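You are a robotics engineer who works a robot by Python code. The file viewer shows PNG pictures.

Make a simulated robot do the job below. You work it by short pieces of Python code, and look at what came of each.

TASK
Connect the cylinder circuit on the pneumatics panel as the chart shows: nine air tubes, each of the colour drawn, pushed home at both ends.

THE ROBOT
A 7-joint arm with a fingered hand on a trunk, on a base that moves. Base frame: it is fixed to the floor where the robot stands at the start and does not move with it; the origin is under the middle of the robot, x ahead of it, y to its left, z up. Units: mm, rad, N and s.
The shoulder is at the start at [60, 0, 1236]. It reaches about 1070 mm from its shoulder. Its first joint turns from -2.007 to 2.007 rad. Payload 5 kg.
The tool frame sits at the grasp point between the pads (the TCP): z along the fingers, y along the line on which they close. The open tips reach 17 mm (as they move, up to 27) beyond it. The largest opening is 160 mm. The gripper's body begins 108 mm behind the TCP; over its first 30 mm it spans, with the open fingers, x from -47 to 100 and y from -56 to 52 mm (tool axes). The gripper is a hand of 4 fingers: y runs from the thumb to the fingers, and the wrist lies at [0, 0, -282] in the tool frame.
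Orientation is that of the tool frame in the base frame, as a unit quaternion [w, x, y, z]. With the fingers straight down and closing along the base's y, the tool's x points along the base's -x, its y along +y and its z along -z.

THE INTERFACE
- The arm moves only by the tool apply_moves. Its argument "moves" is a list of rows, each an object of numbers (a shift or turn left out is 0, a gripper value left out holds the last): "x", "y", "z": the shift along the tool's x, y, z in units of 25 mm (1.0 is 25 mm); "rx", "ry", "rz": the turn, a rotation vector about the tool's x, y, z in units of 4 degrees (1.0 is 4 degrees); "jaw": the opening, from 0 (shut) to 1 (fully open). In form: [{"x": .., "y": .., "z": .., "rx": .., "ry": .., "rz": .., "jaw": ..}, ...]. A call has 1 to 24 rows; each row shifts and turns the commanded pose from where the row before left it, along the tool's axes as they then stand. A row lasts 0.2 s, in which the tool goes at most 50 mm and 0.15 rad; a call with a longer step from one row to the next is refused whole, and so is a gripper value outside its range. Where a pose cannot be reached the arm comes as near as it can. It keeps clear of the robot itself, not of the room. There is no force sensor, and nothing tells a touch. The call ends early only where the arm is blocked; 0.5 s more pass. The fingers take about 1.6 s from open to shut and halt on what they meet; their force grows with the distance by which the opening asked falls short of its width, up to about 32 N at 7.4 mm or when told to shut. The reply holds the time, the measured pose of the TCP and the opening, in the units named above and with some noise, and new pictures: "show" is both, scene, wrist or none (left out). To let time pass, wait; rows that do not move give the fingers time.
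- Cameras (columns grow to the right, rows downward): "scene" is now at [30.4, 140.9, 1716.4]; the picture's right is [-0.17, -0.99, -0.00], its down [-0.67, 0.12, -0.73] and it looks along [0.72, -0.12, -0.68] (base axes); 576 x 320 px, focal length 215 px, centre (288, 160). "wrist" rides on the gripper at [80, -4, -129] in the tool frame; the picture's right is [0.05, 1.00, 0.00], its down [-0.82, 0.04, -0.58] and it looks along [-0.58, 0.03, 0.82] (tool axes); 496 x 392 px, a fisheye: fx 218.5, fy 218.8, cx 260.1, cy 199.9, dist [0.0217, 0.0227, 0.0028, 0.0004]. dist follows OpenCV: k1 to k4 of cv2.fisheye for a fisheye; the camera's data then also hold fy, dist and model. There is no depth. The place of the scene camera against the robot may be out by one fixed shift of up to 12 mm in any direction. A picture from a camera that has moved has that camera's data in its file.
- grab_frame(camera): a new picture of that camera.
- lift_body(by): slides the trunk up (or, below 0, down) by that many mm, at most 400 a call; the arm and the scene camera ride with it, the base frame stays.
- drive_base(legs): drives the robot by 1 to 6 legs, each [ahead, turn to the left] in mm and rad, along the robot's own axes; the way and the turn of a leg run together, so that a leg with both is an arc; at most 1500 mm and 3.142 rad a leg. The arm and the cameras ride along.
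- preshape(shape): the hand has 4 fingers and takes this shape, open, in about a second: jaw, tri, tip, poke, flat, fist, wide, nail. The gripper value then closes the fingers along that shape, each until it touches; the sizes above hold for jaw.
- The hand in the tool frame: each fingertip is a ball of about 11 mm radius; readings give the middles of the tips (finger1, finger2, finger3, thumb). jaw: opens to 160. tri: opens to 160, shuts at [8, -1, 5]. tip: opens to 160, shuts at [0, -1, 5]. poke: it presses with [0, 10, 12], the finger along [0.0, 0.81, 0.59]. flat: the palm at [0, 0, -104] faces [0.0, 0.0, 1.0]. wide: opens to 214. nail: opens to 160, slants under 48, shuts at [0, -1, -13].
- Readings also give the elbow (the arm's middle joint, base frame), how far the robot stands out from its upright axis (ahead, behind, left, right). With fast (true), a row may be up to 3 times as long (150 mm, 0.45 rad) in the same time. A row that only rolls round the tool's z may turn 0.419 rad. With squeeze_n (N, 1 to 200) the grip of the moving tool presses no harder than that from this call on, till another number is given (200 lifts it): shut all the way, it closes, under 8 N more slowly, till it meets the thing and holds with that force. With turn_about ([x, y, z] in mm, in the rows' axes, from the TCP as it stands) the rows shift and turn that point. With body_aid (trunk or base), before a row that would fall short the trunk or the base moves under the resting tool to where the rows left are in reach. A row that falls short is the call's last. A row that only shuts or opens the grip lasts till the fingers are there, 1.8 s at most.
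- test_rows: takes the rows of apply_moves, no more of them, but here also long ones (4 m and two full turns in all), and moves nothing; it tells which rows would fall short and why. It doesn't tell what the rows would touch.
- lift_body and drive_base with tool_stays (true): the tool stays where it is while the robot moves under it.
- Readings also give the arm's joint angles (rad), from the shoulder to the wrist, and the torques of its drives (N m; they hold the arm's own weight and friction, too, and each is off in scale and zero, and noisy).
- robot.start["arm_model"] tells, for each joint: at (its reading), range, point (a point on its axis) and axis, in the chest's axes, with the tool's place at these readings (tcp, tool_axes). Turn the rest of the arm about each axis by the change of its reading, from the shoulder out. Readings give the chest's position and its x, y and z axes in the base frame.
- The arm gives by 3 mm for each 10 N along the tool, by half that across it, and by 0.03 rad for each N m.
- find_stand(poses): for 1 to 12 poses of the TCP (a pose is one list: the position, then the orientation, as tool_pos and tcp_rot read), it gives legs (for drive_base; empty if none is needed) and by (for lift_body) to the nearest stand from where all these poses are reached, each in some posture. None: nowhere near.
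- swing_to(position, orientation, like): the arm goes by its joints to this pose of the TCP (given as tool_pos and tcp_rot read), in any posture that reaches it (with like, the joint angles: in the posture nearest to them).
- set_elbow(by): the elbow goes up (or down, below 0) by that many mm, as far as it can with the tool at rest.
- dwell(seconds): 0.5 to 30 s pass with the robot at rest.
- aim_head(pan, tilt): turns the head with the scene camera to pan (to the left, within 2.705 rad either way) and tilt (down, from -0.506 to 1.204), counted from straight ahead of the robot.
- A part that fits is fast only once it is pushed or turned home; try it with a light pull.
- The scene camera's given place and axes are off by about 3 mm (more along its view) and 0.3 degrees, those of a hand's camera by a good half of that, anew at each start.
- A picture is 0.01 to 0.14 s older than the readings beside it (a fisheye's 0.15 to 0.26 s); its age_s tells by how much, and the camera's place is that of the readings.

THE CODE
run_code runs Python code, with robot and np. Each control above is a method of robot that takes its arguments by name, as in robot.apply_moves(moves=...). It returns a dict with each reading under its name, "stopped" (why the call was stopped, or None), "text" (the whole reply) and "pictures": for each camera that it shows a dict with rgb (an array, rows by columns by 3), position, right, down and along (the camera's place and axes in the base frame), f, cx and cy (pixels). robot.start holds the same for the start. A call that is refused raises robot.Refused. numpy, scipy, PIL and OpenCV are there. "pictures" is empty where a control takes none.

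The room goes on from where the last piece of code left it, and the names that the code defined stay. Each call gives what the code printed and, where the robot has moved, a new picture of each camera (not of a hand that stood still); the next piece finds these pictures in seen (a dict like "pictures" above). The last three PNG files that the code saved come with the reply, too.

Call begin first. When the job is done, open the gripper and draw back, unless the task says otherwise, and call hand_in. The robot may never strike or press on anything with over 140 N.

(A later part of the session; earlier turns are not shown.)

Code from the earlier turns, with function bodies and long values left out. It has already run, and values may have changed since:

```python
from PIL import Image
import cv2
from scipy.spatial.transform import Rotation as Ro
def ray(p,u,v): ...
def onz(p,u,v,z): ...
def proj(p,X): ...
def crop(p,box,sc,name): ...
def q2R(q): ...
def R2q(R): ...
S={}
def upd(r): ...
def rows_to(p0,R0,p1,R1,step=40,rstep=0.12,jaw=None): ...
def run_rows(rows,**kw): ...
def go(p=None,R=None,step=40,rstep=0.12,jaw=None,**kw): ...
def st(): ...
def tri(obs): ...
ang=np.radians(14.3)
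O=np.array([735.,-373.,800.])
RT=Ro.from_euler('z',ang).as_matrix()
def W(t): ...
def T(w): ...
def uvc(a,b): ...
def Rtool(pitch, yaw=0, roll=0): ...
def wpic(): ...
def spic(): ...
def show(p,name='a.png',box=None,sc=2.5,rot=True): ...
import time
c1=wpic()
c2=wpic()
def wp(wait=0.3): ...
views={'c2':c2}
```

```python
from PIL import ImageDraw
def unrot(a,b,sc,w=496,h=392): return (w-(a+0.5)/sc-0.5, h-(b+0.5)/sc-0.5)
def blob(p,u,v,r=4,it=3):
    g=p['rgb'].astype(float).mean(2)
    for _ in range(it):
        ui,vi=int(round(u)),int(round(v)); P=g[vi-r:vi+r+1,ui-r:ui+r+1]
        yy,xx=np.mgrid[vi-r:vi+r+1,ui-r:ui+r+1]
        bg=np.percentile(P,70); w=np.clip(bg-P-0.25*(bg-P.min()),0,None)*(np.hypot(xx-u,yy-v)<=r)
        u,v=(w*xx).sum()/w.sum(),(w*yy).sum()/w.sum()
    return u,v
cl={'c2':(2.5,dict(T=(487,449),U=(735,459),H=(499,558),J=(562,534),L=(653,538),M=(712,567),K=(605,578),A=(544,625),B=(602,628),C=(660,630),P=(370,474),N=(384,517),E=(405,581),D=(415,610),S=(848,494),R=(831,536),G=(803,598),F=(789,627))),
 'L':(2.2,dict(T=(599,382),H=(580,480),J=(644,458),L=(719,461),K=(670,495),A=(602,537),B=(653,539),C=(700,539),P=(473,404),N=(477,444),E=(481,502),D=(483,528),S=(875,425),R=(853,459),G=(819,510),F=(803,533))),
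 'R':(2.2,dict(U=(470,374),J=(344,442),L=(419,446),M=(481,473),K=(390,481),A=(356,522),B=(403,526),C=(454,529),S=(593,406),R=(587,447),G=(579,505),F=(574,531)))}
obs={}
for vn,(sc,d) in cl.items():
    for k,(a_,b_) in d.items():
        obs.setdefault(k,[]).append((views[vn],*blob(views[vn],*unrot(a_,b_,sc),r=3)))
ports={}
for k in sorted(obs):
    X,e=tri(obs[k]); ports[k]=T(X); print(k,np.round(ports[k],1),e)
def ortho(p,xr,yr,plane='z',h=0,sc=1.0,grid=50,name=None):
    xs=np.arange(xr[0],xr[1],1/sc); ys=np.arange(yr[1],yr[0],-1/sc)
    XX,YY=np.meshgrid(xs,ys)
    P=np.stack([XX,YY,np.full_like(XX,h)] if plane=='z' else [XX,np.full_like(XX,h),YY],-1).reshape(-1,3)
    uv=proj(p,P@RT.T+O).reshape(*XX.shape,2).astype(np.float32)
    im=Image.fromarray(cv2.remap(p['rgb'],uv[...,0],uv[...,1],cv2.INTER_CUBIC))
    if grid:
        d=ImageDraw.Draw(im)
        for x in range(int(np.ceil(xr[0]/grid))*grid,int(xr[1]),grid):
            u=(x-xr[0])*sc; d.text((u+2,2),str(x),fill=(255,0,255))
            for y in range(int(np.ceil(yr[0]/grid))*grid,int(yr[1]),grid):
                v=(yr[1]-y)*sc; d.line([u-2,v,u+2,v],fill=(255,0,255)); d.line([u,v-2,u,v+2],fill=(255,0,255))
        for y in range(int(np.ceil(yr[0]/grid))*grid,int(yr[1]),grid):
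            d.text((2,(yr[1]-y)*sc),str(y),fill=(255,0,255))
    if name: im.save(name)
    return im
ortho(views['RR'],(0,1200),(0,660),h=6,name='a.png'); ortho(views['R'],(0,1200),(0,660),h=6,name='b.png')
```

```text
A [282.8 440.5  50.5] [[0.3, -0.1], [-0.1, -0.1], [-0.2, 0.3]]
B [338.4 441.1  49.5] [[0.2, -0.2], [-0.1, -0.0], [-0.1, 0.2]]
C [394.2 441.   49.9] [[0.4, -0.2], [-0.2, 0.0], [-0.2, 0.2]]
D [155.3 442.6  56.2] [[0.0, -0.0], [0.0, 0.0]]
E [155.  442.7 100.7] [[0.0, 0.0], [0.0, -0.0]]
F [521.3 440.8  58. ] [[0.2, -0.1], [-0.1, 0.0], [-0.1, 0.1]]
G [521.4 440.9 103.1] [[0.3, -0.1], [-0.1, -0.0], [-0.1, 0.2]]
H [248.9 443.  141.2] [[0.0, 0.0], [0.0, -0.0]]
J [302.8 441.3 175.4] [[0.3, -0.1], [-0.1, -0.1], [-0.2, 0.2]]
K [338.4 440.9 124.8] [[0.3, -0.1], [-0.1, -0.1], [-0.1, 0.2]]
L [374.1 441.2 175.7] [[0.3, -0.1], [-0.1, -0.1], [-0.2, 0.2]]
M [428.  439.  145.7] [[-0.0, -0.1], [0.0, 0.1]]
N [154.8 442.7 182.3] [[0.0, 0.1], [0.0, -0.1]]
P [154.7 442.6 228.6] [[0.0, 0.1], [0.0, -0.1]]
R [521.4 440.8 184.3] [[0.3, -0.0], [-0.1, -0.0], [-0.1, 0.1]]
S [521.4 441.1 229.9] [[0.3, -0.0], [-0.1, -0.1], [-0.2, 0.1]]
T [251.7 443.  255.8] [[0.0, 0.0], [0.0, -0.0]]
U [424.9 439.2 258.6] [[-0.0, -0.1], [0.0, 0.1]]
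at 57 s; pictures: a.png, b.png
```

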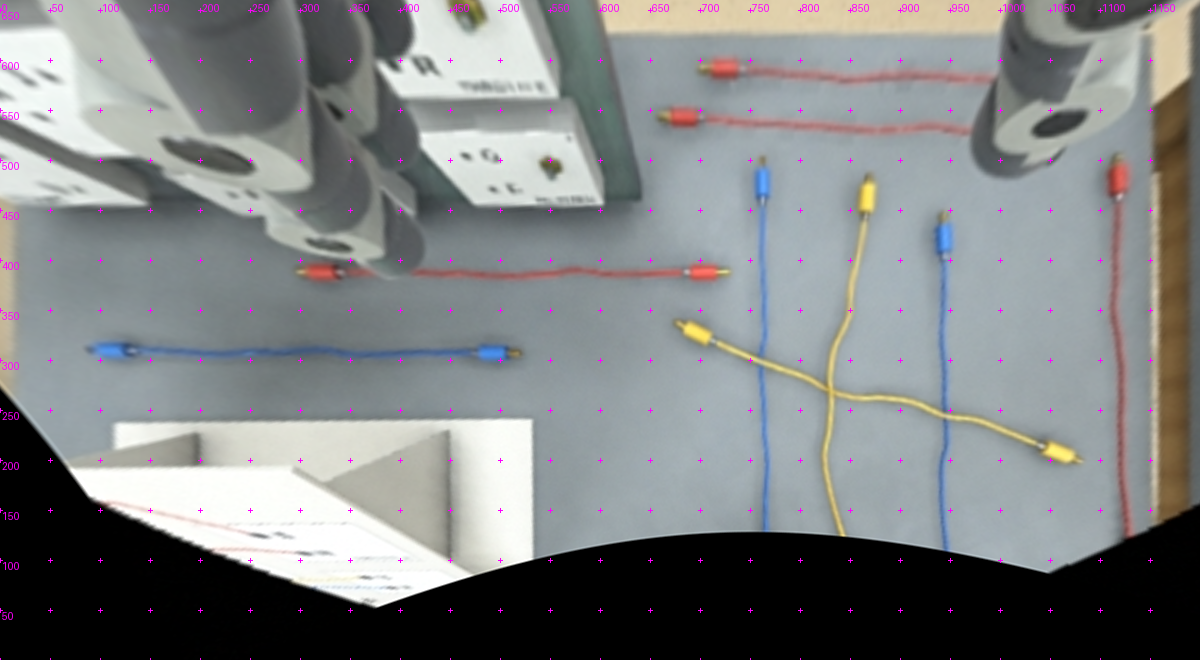

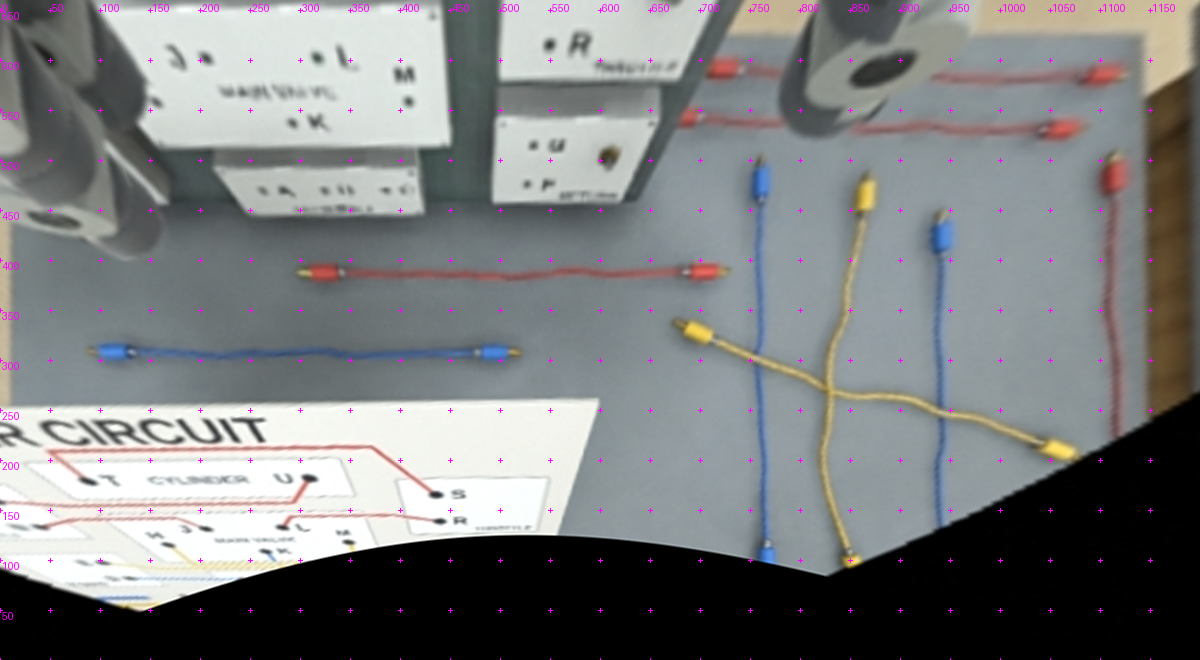

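```python
go(W([720,220,200]),Rtool(80,0,180)); st()
ims=[]
for sh in ['tip','nail','tri','jaw']:
    upd(robot.preshape(shape=sh))
    for w in (40,13):
        r=upd(robot.apply_moves(moves=[dict(jaw=w/160)]))
        print(sh,w,r['width'],r['fingertips'])
    p=wp(); ims.append(np.array(Image.fromarray(p['rgb']).rotate(180)))
Image.fromarray(np.vstack([np.hstack(ims[:2]),np.hstack(ims[2:])])).resize((1488,1176),Image.LANCZOS).save('a.png')
```

```text
time 58.1 | tool_pos [1378.5, 18.6, 1000.4] | tcp_rot [-0.054, 0.787, -0.612, -0.064] | width 159.8 | joint angles [0.967, 0.983, 0.611, 1.22, -0.806, 1.105, -2.22] | elbow [1339.0, -390.6, 1426.7] | robot x, y, heading [1150.9, -719.8, 1.818] | stands out [703.0, 302.0, 345.0, 512.0] | trunk travel left (down, up) [-845.0, 145.0] | 
tip 40 37.7 [[29.6, 124.2, -15.3], [-0.4, 28.3, 6.9], [-30.4, 124.5, -14.9], [-0.3, -31.6, 4.4]]
tip 13 13.7 [[29.6, 124.2, -15.3], [-0.4, 15.3, 5.5], [-30.4, 124.5, -14.9], [0.0, -19.2, 4.4]]
nail 40 39.2 [[29.8, 123.8, -14.2], [-0.9, 29.5, -11.5], [-30.2, 124.2, -14.5], [0.3, -33.4, -13.8]]
nail 13 12.2 [[30.5, 124.8, -14.8], [0.3, 16.4, -12.6], [-30.1, 125.2, -14.7], [0.9, -19.7, -13.3]]
tri 40 37.9 [[30.4, 26.3, 4.7], [-0.6, 25.5, 5.2], [-29.9, 123.2, -13.7], [0.1, -29.7, 3.2]]
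tri 13 12.0 [[29.5, 16.4, 6.3], [0.1, 15.6, 6.0], [-29.6, 119.4, -9.8], [0.2, -18.5, 3.6]]
jaw 40 41.6 [[30.0, 29.8, 6.1], [-0.1, 29.7, 5.9], [-30.8, 30.3, 5.4], [0.2, -32.3, 4.1]]
jaw 13 11.7 [[30.0, 15.1, 5.6], [-0.1, 13.9, 5.7], [-30.4, 15.3, 5.9], [-0.1, -13.6, 2.5]]
at 79 s; pictures: scene, wrist, a.png
```

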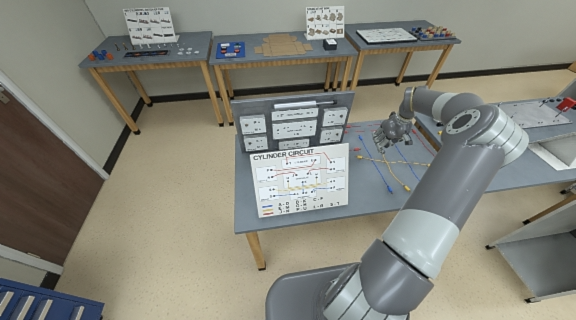

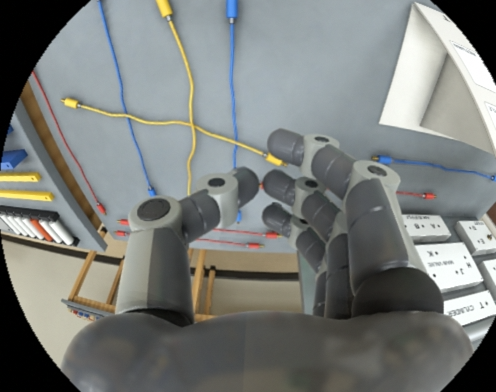

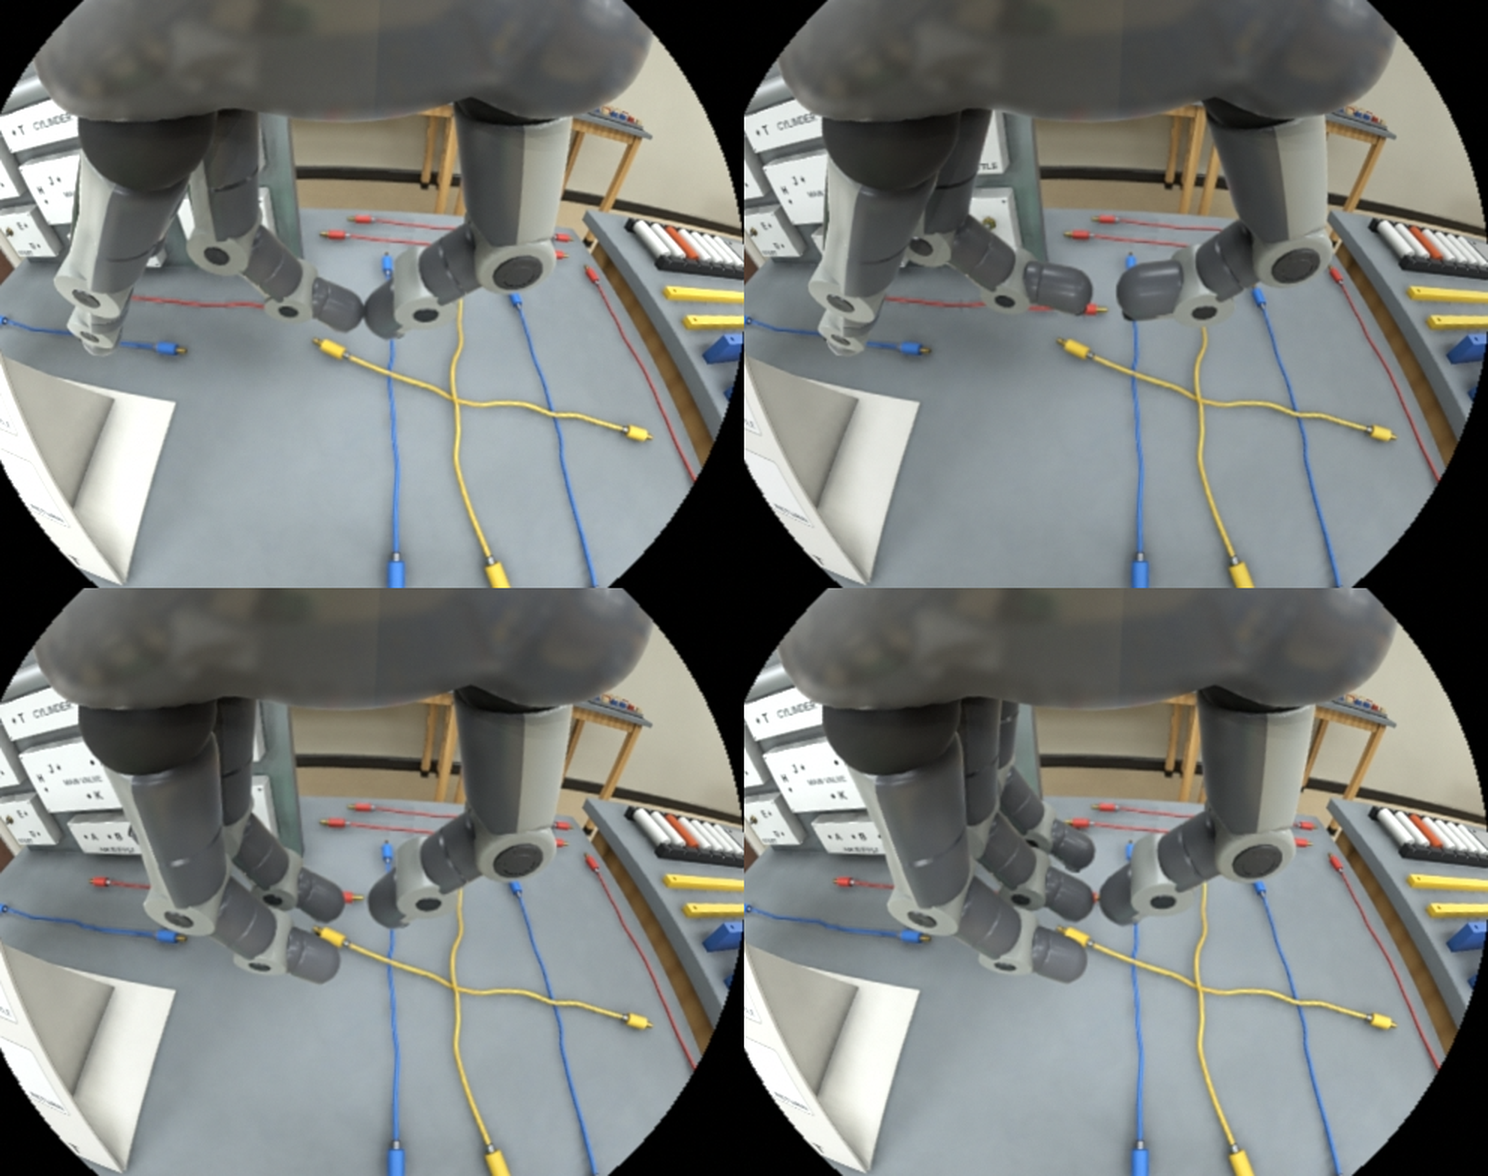

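```python
upd(robot.preshape(shape='tip'))
ims=[]
for w in (40,25,13,0):
    r=upd(robot.apply_moves(moves=[dict(jaw=w/160)]))
    print(w,r['time'],r['width'],r['fingertips'])
    r=upd(robot.dwell(seconds=1.0)); print('  ',r['time'],r['width'],r['fingertips'])
    p=wp(); ims.append(np.array(Image.fromarray(p['rgb']).crop((190,140,330,240)).resize((700,500),Image.LANCZOS).rotate(180)))
Image.fromarray(np.vstack([np.hstack(ims[:2]),np.hstack(ims[2:])])).save('a.png')
a_=ortho(views['L'],(20,340),(0,360),plane='y',h=441,sc=2); b_=ortho(views['R'],(340,660),(0,360),plane='y',h=441,sc=2)
Image.fromarray(np.hstack([np.array(a_),np.array(b_)])).save('b.png')
```

```text
40 82.9 40.8 [[29.8, 122.9, -13.2], [0.2, 29.6, 6.6], [-30.2, 124.8, -15.5], [-0.1, -32.0, 3.1]]
   83.9 41.3 [[30.2, 121.3, -13.2], [0.2, 29.6, 6.6], [-30.2, 124.8, -15.5], [0.1, -33.7, 3.7]]
25 85.4 24.6 [[30.8, 122.8, -12.4], [-0.4, 22.4, 6.5], [-30.0, 123.6, -13.4], [0.4, -25.4, 4.2]]
   86.4 24.7 [[29.5, 124.9, -15.3], [0.2, 22.8, 6.1], [-30.3, 125.2, -14.9], [0.4, -25.4, 4.2]]
13 87.5 10.6 [[30.1, 123.5, -14.3], [-0.2, 14.8, 6.0], [-30.2, 123.0, -13.5], [0.8, -17.0, 4.5]]
   88.5 12.0 [[30.8, 124.9, -15.5], [1.0, 17.0, 6.9], [-30.1, 122.1, -11.7], [-0.2, -19.0, 4.0]]
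0 89.6 0.3 [[30.8, 119.7, -9.5], [-0.1, 7.1, 6.3], [-30.7, 118.9, -10.5], [0.0, -8.7, 4.7]]
   90.6 0.3 [[30.0, 100.7, 0.6], [-0.1, 7.1, 6.3], [-30.5, 97.3, 2.8], [-0.5, -7.9, 2.8]]
at 91 s; pictures: scene, wrist, a.png, b.png
```

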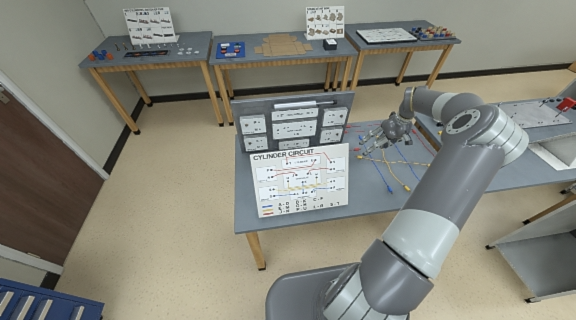

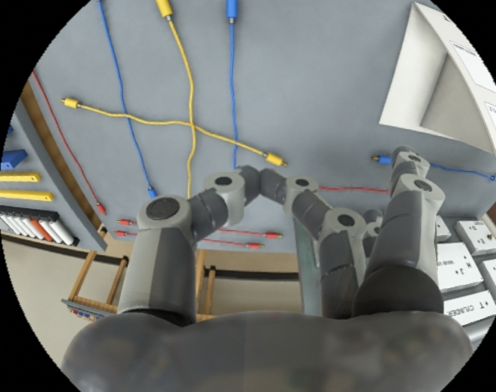

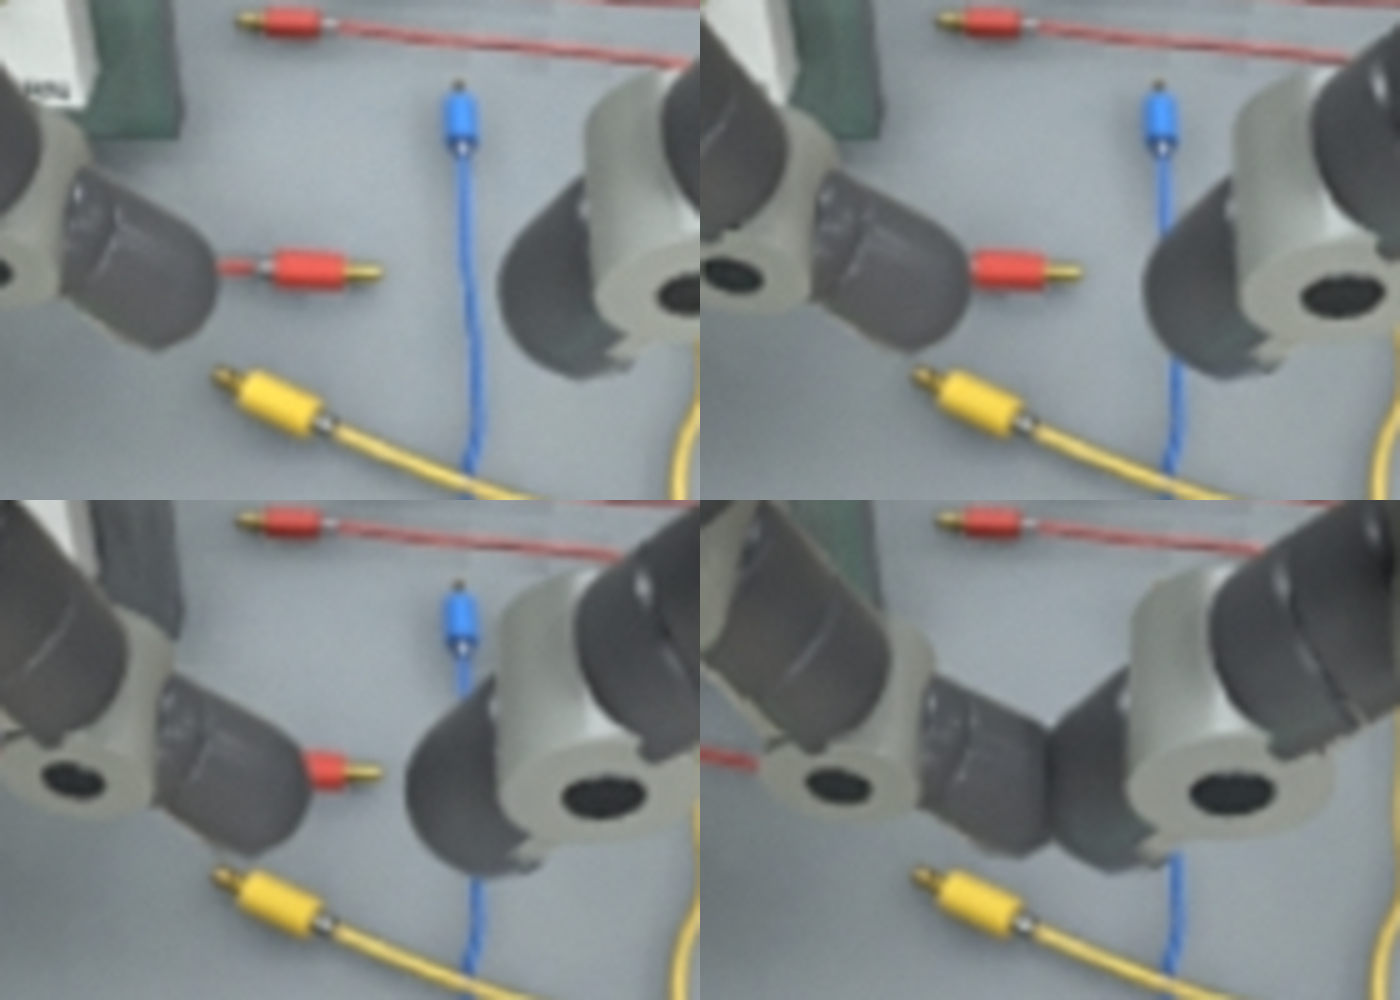

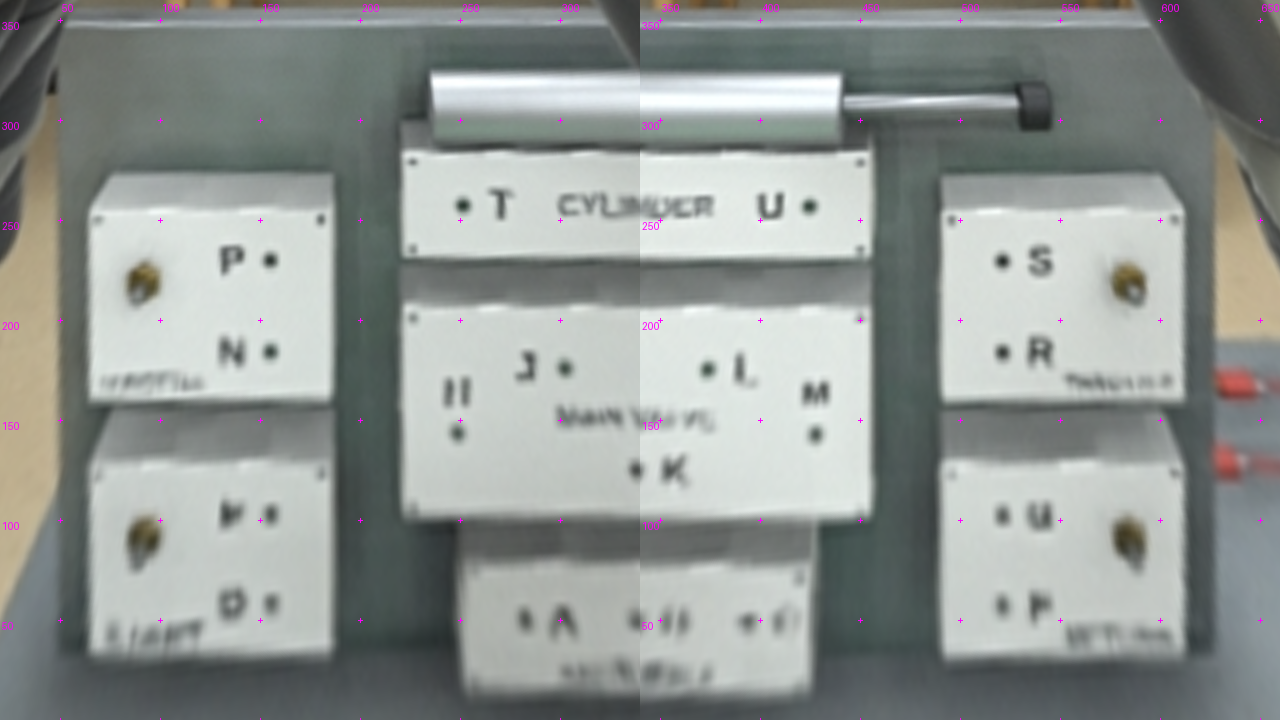

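```python
def ft(r): return (r['time'],r['width'],np.round(r['fingertips']).astype(int).tolist())
for i in range(3):
    r=upd(robot.dwell(seconds=1.0)); print(ft(r))
r=upd(robot.apply_moves(moves=[dict(jaw=0.15)])); print('open',ft(r))
r=upd(robot.dwell(seconds=1.0)); print(ft(r))
r=upd(robot.apply_moves(moves=[dict(jaw=0)],squeeze_n=10)); print('sq10',ft(r))
for i in range(3):
    r=upd(robot.dwell(seconds=1.0)); print(ft(r))
r=upd(robot.apply_moves(moves=[dict(jaw=0.2)])); print('open',ft(r))
print(r['text'])
```

```text
(91.6, 0.3, [[29, 94, 5], [0, 7, 6], [-30, 94, 4], [0, -8, 3]])
(92.6, 0.3, [[30, 95, 5], [0, 7, 6], [-30, 94, 4], [0, -8, 3]])
(93.6, 0.3, [[30, 95, 5], [0, 7, 6], [-30, 94, 4], [0, -8, 3]])
open (94.8, 23.1, [[29, 125, -15], [-1, 22, 6], [-30, 126, -15], [0, -25, 4]])
(95.8, 23.6, [[29, 125, -15], [-1, 22, 6], [-30, 126, -15], [0, -25, 4]])
sq10 (97.3, 0.0, [[30, 120, -11], [0, 8, 6], [-30, 120, -10], [0, -10, 4]])
(98.3, 0.0, [[30, 98, 3], [0, 8, 6], [-30, 102, 2], [0, -10, 4]])
(99.3, 0.0, [[31, 95, 5], [0, 8, 6], [-30, 106, 0], [0, -10, 4]])
(100.3, 0.0, [[31, 95, 5], [0, 8, 6], [-30, 106, 0], [0, -10, 4]])
open (101.3, 32.4, [[30, 123, -14], [0, 26, 6], [-30, 123, -13], [1, -29, 4]])
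time: 101.3
tool_pos: [1378.9, 18.7, 1000.7]
tcp_rot: [-0.053, 0.787, -0.611, -0.064]
width: 32.4
shape: tip
fingertips: [[30.2, 123.3, -14.0], [0.4, 25.5, 5.9], [-30.0, 122.8, -13.4], [0.8, -29.1, 4.0]]
joint angles: [0.967, 0.983, 0.611, 1.218, -0.806, 1.11, -2.222]
joint torques: [-5.01, -31.6, 7.04, -10.59, 0.45, -0.5, -0.1]
elbow: [1342.8, -394.7, 1424.0]
joints allow a turn about the tool's z of: [6.283, -0.873]
trunk travel left (down, up): [-845.0, 145.0]
robot x, y, heading: [1150.9, -719.8, 1.818]
stands out: [700.0, 302.0, 345.0, 486.0]
chest position: [1148.9, -720.3, 1237.4]
chest axes: [[-0.2457, 0.9694, -0.0001], [-0.9694, -0.2457, 0.0001], [0.0001, 0.0001, 1.0]]
head pan, tilt: [-0.152, 0.852]
at 101 s; pictures: scene, wrist
```

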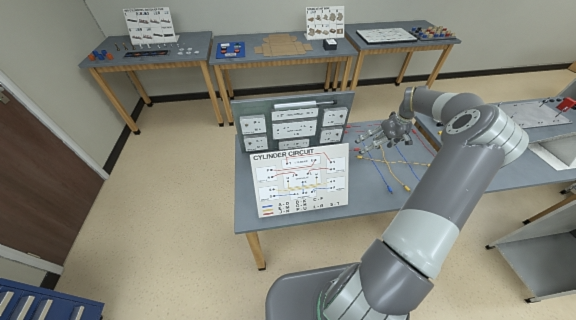

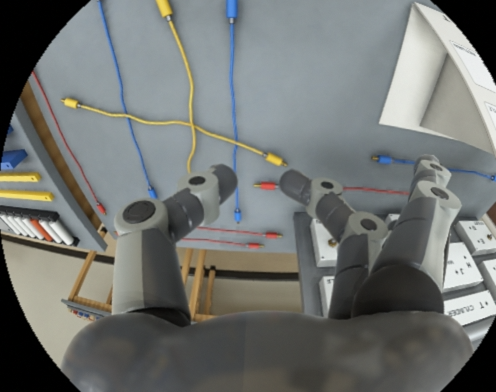

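```python
def base():
    x,y,h=S['r']['robot x, y, heading']; t=T([x,y,800]); return t[0],t[1],h-ang
def wrap(a): return (a+np.pi)%(2*np.pi)-np.pi
def drive_to(X,Y,H,back=False):
    x,y,h=base(); d=np.hypot(X-x,Y-y); a=np.arctan2(Y-y,X-x)
    if back: a=a+np.pi; d=-d
    r=upd(robot.drive_base(legs=[[0,float(wrap(a-h))],[float(d),0],[0,float(wrap(H-a))]])); print('base',np.round(base(),2)); return r
go(W([650,200,380]),Rtool(80,0,180)); go(W([400,60,400]),Rtool(80,0,180)); st()
drive_to(520,-345,np.pi/2); st()
a=robot.aim_head(pan=0.0,tilt=1.2)['pictures']['scene']
```

```text
time 104.9 | tool_pos [1106.4, -215.9, 1199.3] | tcp_rot [-0.057, 0.786, -0.611, -0.07] | width 32.9 | joint angles [1.182, -0.047, 0.948, 2.077, -0.192, 1.07, -2.142] | elbow [1120.2, -631.5, 1622.5] | robot x, y, heading [1150.9, -719.8, 1.818] | stands out [539.0, 302.0, 345.0, 345.0] | trunk travel left (down, up) [-845.0, 145.0] | 
base [ 515.96 -345.45    1.57]
time 112.3 | tool_pos [1278.8, -75.7, 1199.0] | tcp_rot [-0.054, 0.786, -0.611, -0.072] | width 32.9 | joint angles [1.176, -0.038, 0.946, 2.073, -0.197, 1.077, -2.142] | elbow [1292.6, -492.0, 1621.4] | robot x, y, heading [1320.3, -580.3, 1.824] | stands out [539.0, 302.0, 345.0, 345.0] | trunk travel left (down, up) [-844.0, 146.0] |
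at 114 s; pictures: scene, wrist
```

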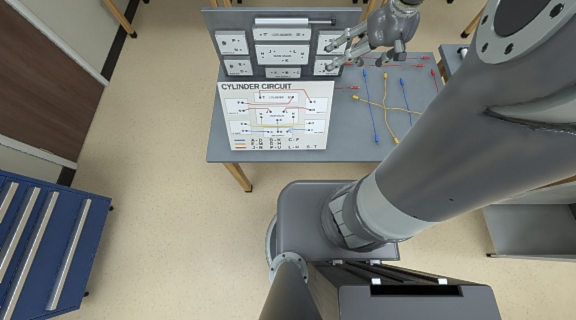

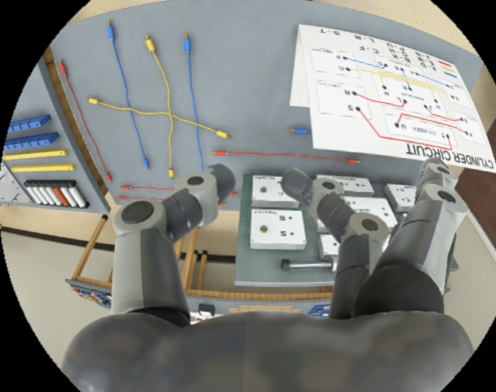

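```python
def rel(d,step=40,jaw=None,**kw):
    d=RT@np.array(d,float)
    return run_rows(rows_to(S['p'],S['R'],S['p']+d,S['R'],step,jaw=jaw),**kw)
def tp(): return np.round(T(S['p']),1)
go(W([762,330,300]),Rtool(60,0,180),jaw=0.3); st()
go(W([762,470,110]),Rtool(55,0,180)); v1=wp(); st()
go(W([762,500,60]),Rtool(55,0,180)); v2=wp(); st()
show(v2,'a.png')
a_=ortho(v1,(720,800),(440,520),h=6.5,sc=8,grid=10); b_=ortho(v2,(720,800),(440,520),h=6.5,sc=8,grid=10)
Image.fromarray(np.hstack([np.array(a_),np.array(b_)])).save('b.png')
```

```text
time 115.4 | tool_pos [1391.9, 134.2, 1098.5] | tcp_rot [-0.155, 0.764, -0.592, -0.204] | width 48.3 | joint angles [1.052, 0.576, 0.742, 1.801, -0.454, 0.508, -1.93] | elbow [1460.1, -339.7, 1542.4] | robot x, y, heading [1320.3, -580.3, 1.822] | stands out [709.0, 302.0, 345.0, 345.0] | trunk travel left (down, up) [-844.0, 146.0] | 
go err [ 5.8   -8.451  9.5  ] 0.097
time 117.0 | tool_pos [1363.1, 262.2, 919.5] | tcp_rot [-0.179, 0.773, -0.549, -0.262] | width 48.3 | joint angles [0.817, 1.107, 0.609, 1.414, -0.595, 0.253, -1.885] | elbow [1482.1, -206.0, 1380.2] | robot x, y, heading [1320.4, -580.7, 1.822] | stands out [833.0, 302.0, 345.0, 345.0] | trunk travel left (down, up) [-844.0, 146.0] | 
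STOPPED: stopped in row 2: the arm was blocked; the commanded pose is now the measured one
go err [ 15.11  -37.721 -17.6  ] 0.106
time 118.0 | tool_pos [1365.0, 262.0, 842.4] | tcp_rot [-0.163, 0.782, -0.548, -0.249] | width 48.6 | joint angles [0.782, 1.257, 0.581, 1.309, -0.625, 0.253, -1.916] | elbow [1481.4, -186.5, 1323.9] | robot x, y, heading [1320.3, -580.3, 1.822] | stands out [835.0, 302.0, 345.0, 346.0] | trunk travel left (down, up) [-844.0, 146.0] |
at 118 s; pictures: scene, wrist, a.png, b.png
```

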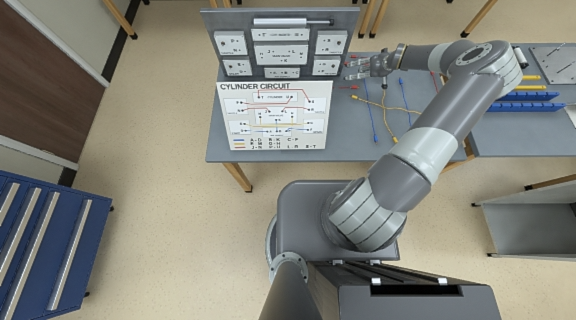

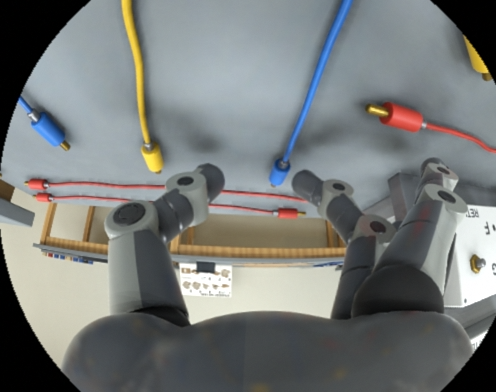

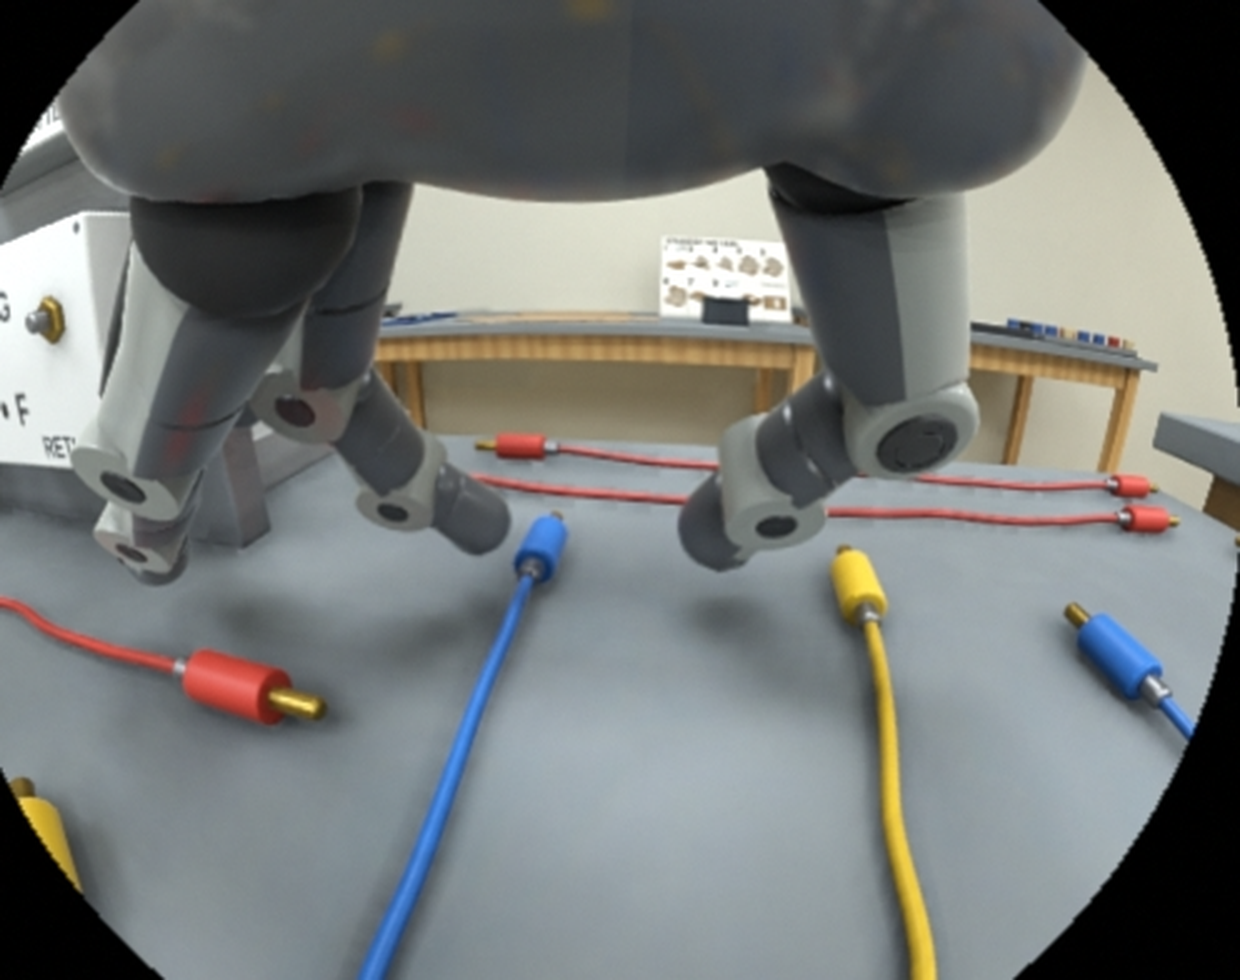

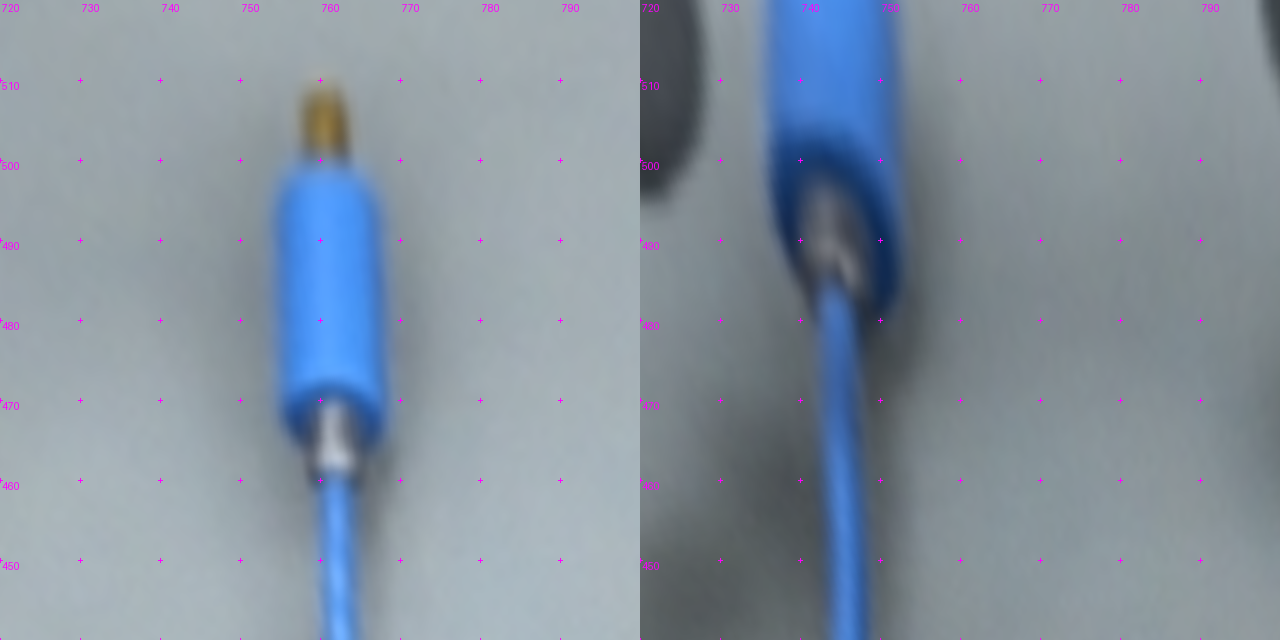

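```python
upd(robot.dwell(seconds=0.5)); print(S['r']['text']); print(tp())
rel([15,-30,15],step=15); print(tp())
go(W([720,330,200]),Rtool(60,0,180)); st()
go(W([560,260,370]),Rtool(78,0,180)); v=wp()
for k in 'SRGFUML':
    uv=proj(v,W(ports[k])); print(k,uv,np.array(blob(v,*uv,r=3))-uv)
show(v,'a.png',sc=2)
```

```text
time: 118.5
tool_pos: [1365.7, 262.5, 839.7]
tcp_rot: [-0.168, 0.773, -0.568, -0.228]
width: 48.6
shape: tip
fingertips: [[29.4, 124.1, -14.4], [-0.1, 34.7, 6.1], [-30.1, 118.8, -11.3], [0.2, -37.6, 3.6]]
joint angles: [0.714, 1.223, 0.497, 1.309, -0.599, 0.241, -1.831]
joint torques: [-8.18, -31.13, 9.3, -7.41, 0.89, -1.28, -0.09]
elbow: [1460.3, -179.4, 1332.5]
trunk travel left (down, up): [-844.0, 146.0]
robot x, y, heading: [1322.7, -581.2, 1.812]
stands out: [837.0, 302.0, 345.0, 345.0]
chest position: [1321.1, -581.1, 1235.6]
chest axes: [[-0.2437, 0.9698, -0.0002], [-0.9698, -0.2437, -0.0003], [-0.0003, 0.0001, 1.0]]
head pan, tilt: [-0.002, 1.199]
[768.1 460.   39.7]
[781.2 430.1  53.4]
time 121.1 | tool_pos [1351.1, 123.6, 1001.0] | tcp_rot [-0.161, 0.762, -0.593, -0.205] | width 48.6 | joint angles [0.824, 0.654, 0.524, 1.908, -0.515, 0.211, -1.66] | elbow [1437.3, -290.4, 1520.1] | robot x, y, heading [1322.7, -581.2, 1.812] | stands out [712.0, 302.0, 345.0, 345.0] | trunk travel left (down, up) [-844.0, 146.0] | 
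S [277.88 205.9 ] [ 2.643 -0.691]
R [276.879 187.485] [ 2.48  -0.675]
G [275.206 161.234] [ 2.347 -0.904]
F [274.505 149.45 ] [ 2.054 -0.892]
U [333.953 220.123] [-0.59  -2.252]
M [320.971 176.234] [ 1.852 -0.565]
code12:10: RuntimeWarning: invalid value encountered in scalar divide
  u,v=(w*xx).sum()/w.sum(),(w*yy).sum()/w.sum()
Traceback (most recent call last):
  File "code18", line 7, in <module>
    uv=proj(v,W(ports[k])); print(k,uv,np.array(blob(v,*uv,r=3))-uv)
                                                ~~~~^^^^^^^^^^^
  File "code12", line 7, in blob
    ui,vi=int(round(u)),int(round(v)); P=g[vi-r:vi+r+1,ui-r:ui+r+1]
              ~~~~~^^^
ValueError: cannot convert float NaN to integer
at 123 s; pictures: scene, wrist
```

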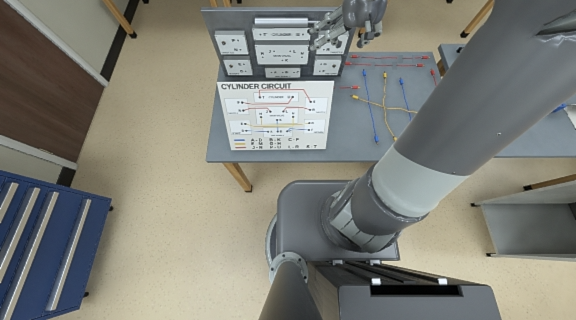

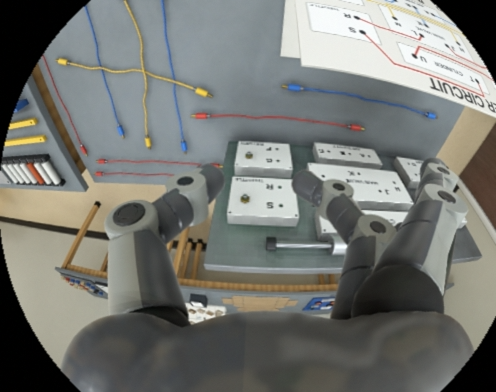

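```python
views2={'a':v}
for nm,t,pit in [('b',[450,260,370],78),('c',[320,260,370],78),('d',[190,260,370],78)]:
    go(W(t),Rtool(pit,0,180)); views2[nm]=wp()
def finger_mask(p,u,v):
    return p['rgb'][int(v)-4:int(v)+5,int(u)-4:int(u)+5].mean()<120
def retri(vs,ports,off=(0,0)):
    out={}
    for k in sorted(ports):
        ob=[]
        for p in vs:
            uv=proj(p,W(ports[k]))+off
            if not(10<uv[0]<486 and 10<uv[1]<300) or finger_mask(p,*uv): continue
            try: b=blob(p,*uv,r=3)
            except: continue
            if np.hypot(*(b-uv))<2.5: ob.append((p,*b))
        if len(ob)>=2:
            X,e=tri(ob); out[k]=T(X); print(k,np.round(T(X),1),np.round(T(X)-ports[k],1),e)
    return out
ports2=retri(views2.values(),ports,(2,-0.7))
a_=ortho(views['R'],(50,1150),(200,620),h=6,sc=1.2); b_=ortho(views2['b'],(50,1150),(200,620),h=6,sc=1.2)
Image.fromarray(np.vstack([np.array(a_),np.array(b_)])).save('b.png')
```

```text
A [282.6 434.3  58.4] [-0.2 -6.3  7.9] [[0.2, 0.4], [-0.5, 0.2], [0.3, -0.6]]
B [337.3 434.4  58.2] [-1.1 -6.8  8.8] [[0.3, 0.4], [-0.6, 0.1], [0.3, -0.5]]
C [392.1 435.   57.3] [-2.2 -6.   7.4] [[0.3, 0.5], [-0.6, 0.0], [0.3, -0.6]]
D [159.  433.4  68.3] [ 3.7 -9.2 12.2] [[0.2, 0.2], [-0.4, 0.2], [0.2, -0.4]]
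E [158.2 434.5 110.9] [ 3.2 -8.2 10.2] [[0.3, 0.1], [-0.6, 0.3], [0.3, -0.4]]
F [516.9 434.9  64.5] [-4.4 -6.   6.5] [[0.2, 0.5], [-0.4, -0.0], [0.2, -0.7], [-0.0, 0.3]]
G [516.7 434.9 108.7] [-4.7 -6.   5.6] [[0.2, 0.4], [-0.5, -0.2], [0.3, -0.7], [-0.1, 0.4]]
H [243.5 440.6 142.8] [-5.4 -2.4  1.6] [[-0.0, -0.1], [-0.0, 0.1]]
J [302.9 435.7 181.4] [ 0.1 -5.6  6. ] [[-0.0, 0.3], [0.0, -0.3]]
K [337.8 435.5 131.2] [-0.6 -5.4  6.5] [[-0.0, 0.4], [0.0, -0.4]]
L [373.  438.3 179. ] [-1.2 -2.9  3.3] [[0.0, -0.7], [0.1, -0.1], [-0.1, 0.8]]
M [424.7 435.  148.2] [-3.3 -4.   2.6] [[0.4, 0.0], [-0.5, -0.3], [0.1, 0.3]]
R [517.5 435.7 188.1] [-3.8 -5.   3.7] [[-0.1, 0.2], [0.1, -0.7], [-0.1, 0.4]]
S [516.8 436.3 233.5] [-4.6 -4.8  3.6] [[0.4, 0.6], [-0.6, 0.2], [0.1, -1.5], [0.1, 0.7]]
at 126 s; pictures: scene, wrist, b.png
```

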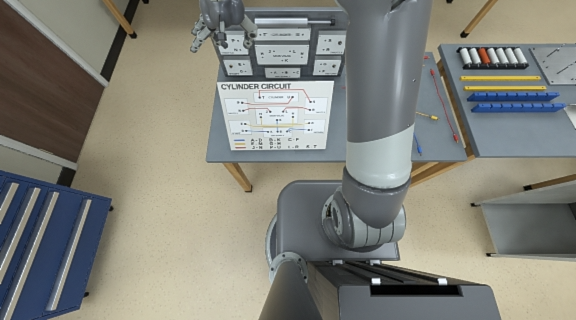

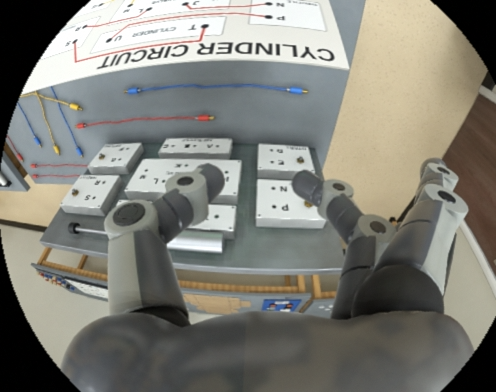

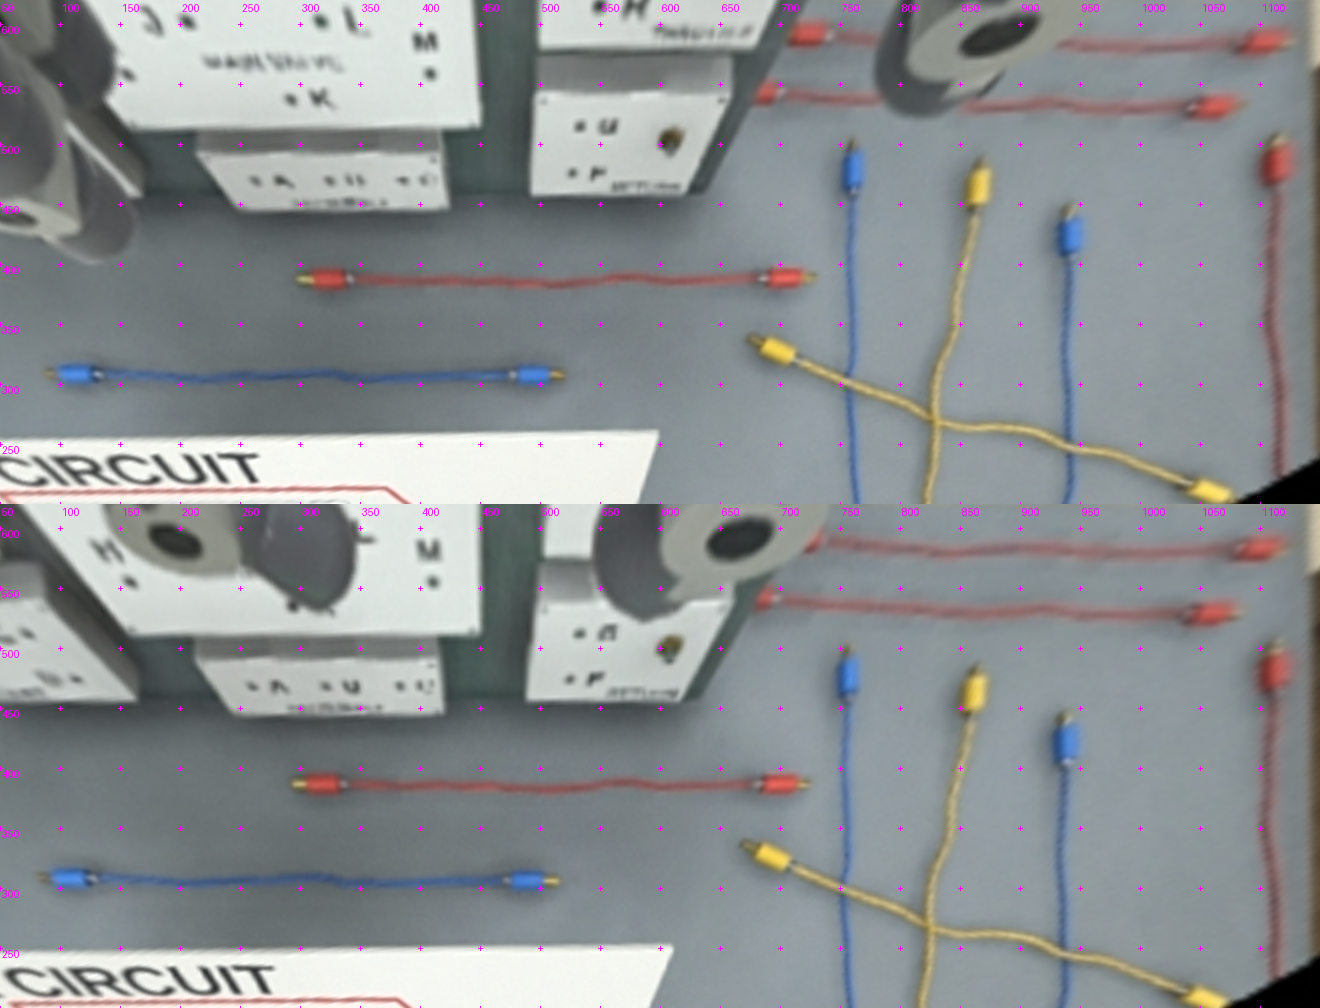

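```python
def camR(p): return np.stack([p['right'],p['down'],p['along']],1)
r=go(W([260,260,370]),Rtool(78,0,180),show='wrist')
fr=[r['pictures']['wrist']]; rs=[r]
for i in range(8):
    r=robot.grab_frame(camera='wrist'); fr.append(r['pictures']['wrist']); rs.append(r); time.sleep(0.2)
print(rs[-1]['text'])
u0=blob(fr[-1],*proj(fr[-1],W(ports['G']))+[1,-1],r=3)
for p,r in zip(fr,rs):
    print(r.get('time'),np.round(T(p['position']),1),np.round(Ro.from_matrix(camR(fr[-1]).T@camR(p)).as_rotvec()*1000,1),np.round(blob(p,*u0,r=3),2),np.round(proj(p,W(ports['G'])),2),p['age_s'], r.get('tool_pos'))
```

```text
taken
127.3 [264.8 153.9 479.5] [ 0. -0.  0.] [142.71 158.14] [144.3  159.34] 0.234 [924.4, -57.6, 1171.4]
None [264.8 153.9 479.5] [ 0. -0.  0.] [142.72 158.13] [144.3  159.34] 0.234 None
None [264.8 153.9 479.5] [ 0. -0.  0.] [142.72 158.14] [144.3  159.34] 0.234 None
None [264.8 153.9 479.5] [ 0. -0.  0.] [142.73 158.14] [144.3  159.34] 0.234 None
None [264.8 153.9 479.5] [ 0. -0.  0.] [142.7  158.15] [144.3  159.34] 0.234 None
None [264.8 153.9 479.5] [ 0. -0.  0.] [142.71 158.13] [144.3  159.34] 0.234 None
None [264.8 153.9 479.5] [ 0. -0.  0.] [142.74 158.13] [144.3  159.34] 0.234 None
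None [264.8 153.9 479.5] [ 0. -0.  0.] [142.7  158.14] [144.3  159.34] 0.234 None
None [264.8 153.9 479.5] [ 0. -0.  0.] [142.71 158.14] [144.3  159.34] 0.234 None
at 127 s; pictures: scene, wrist
```

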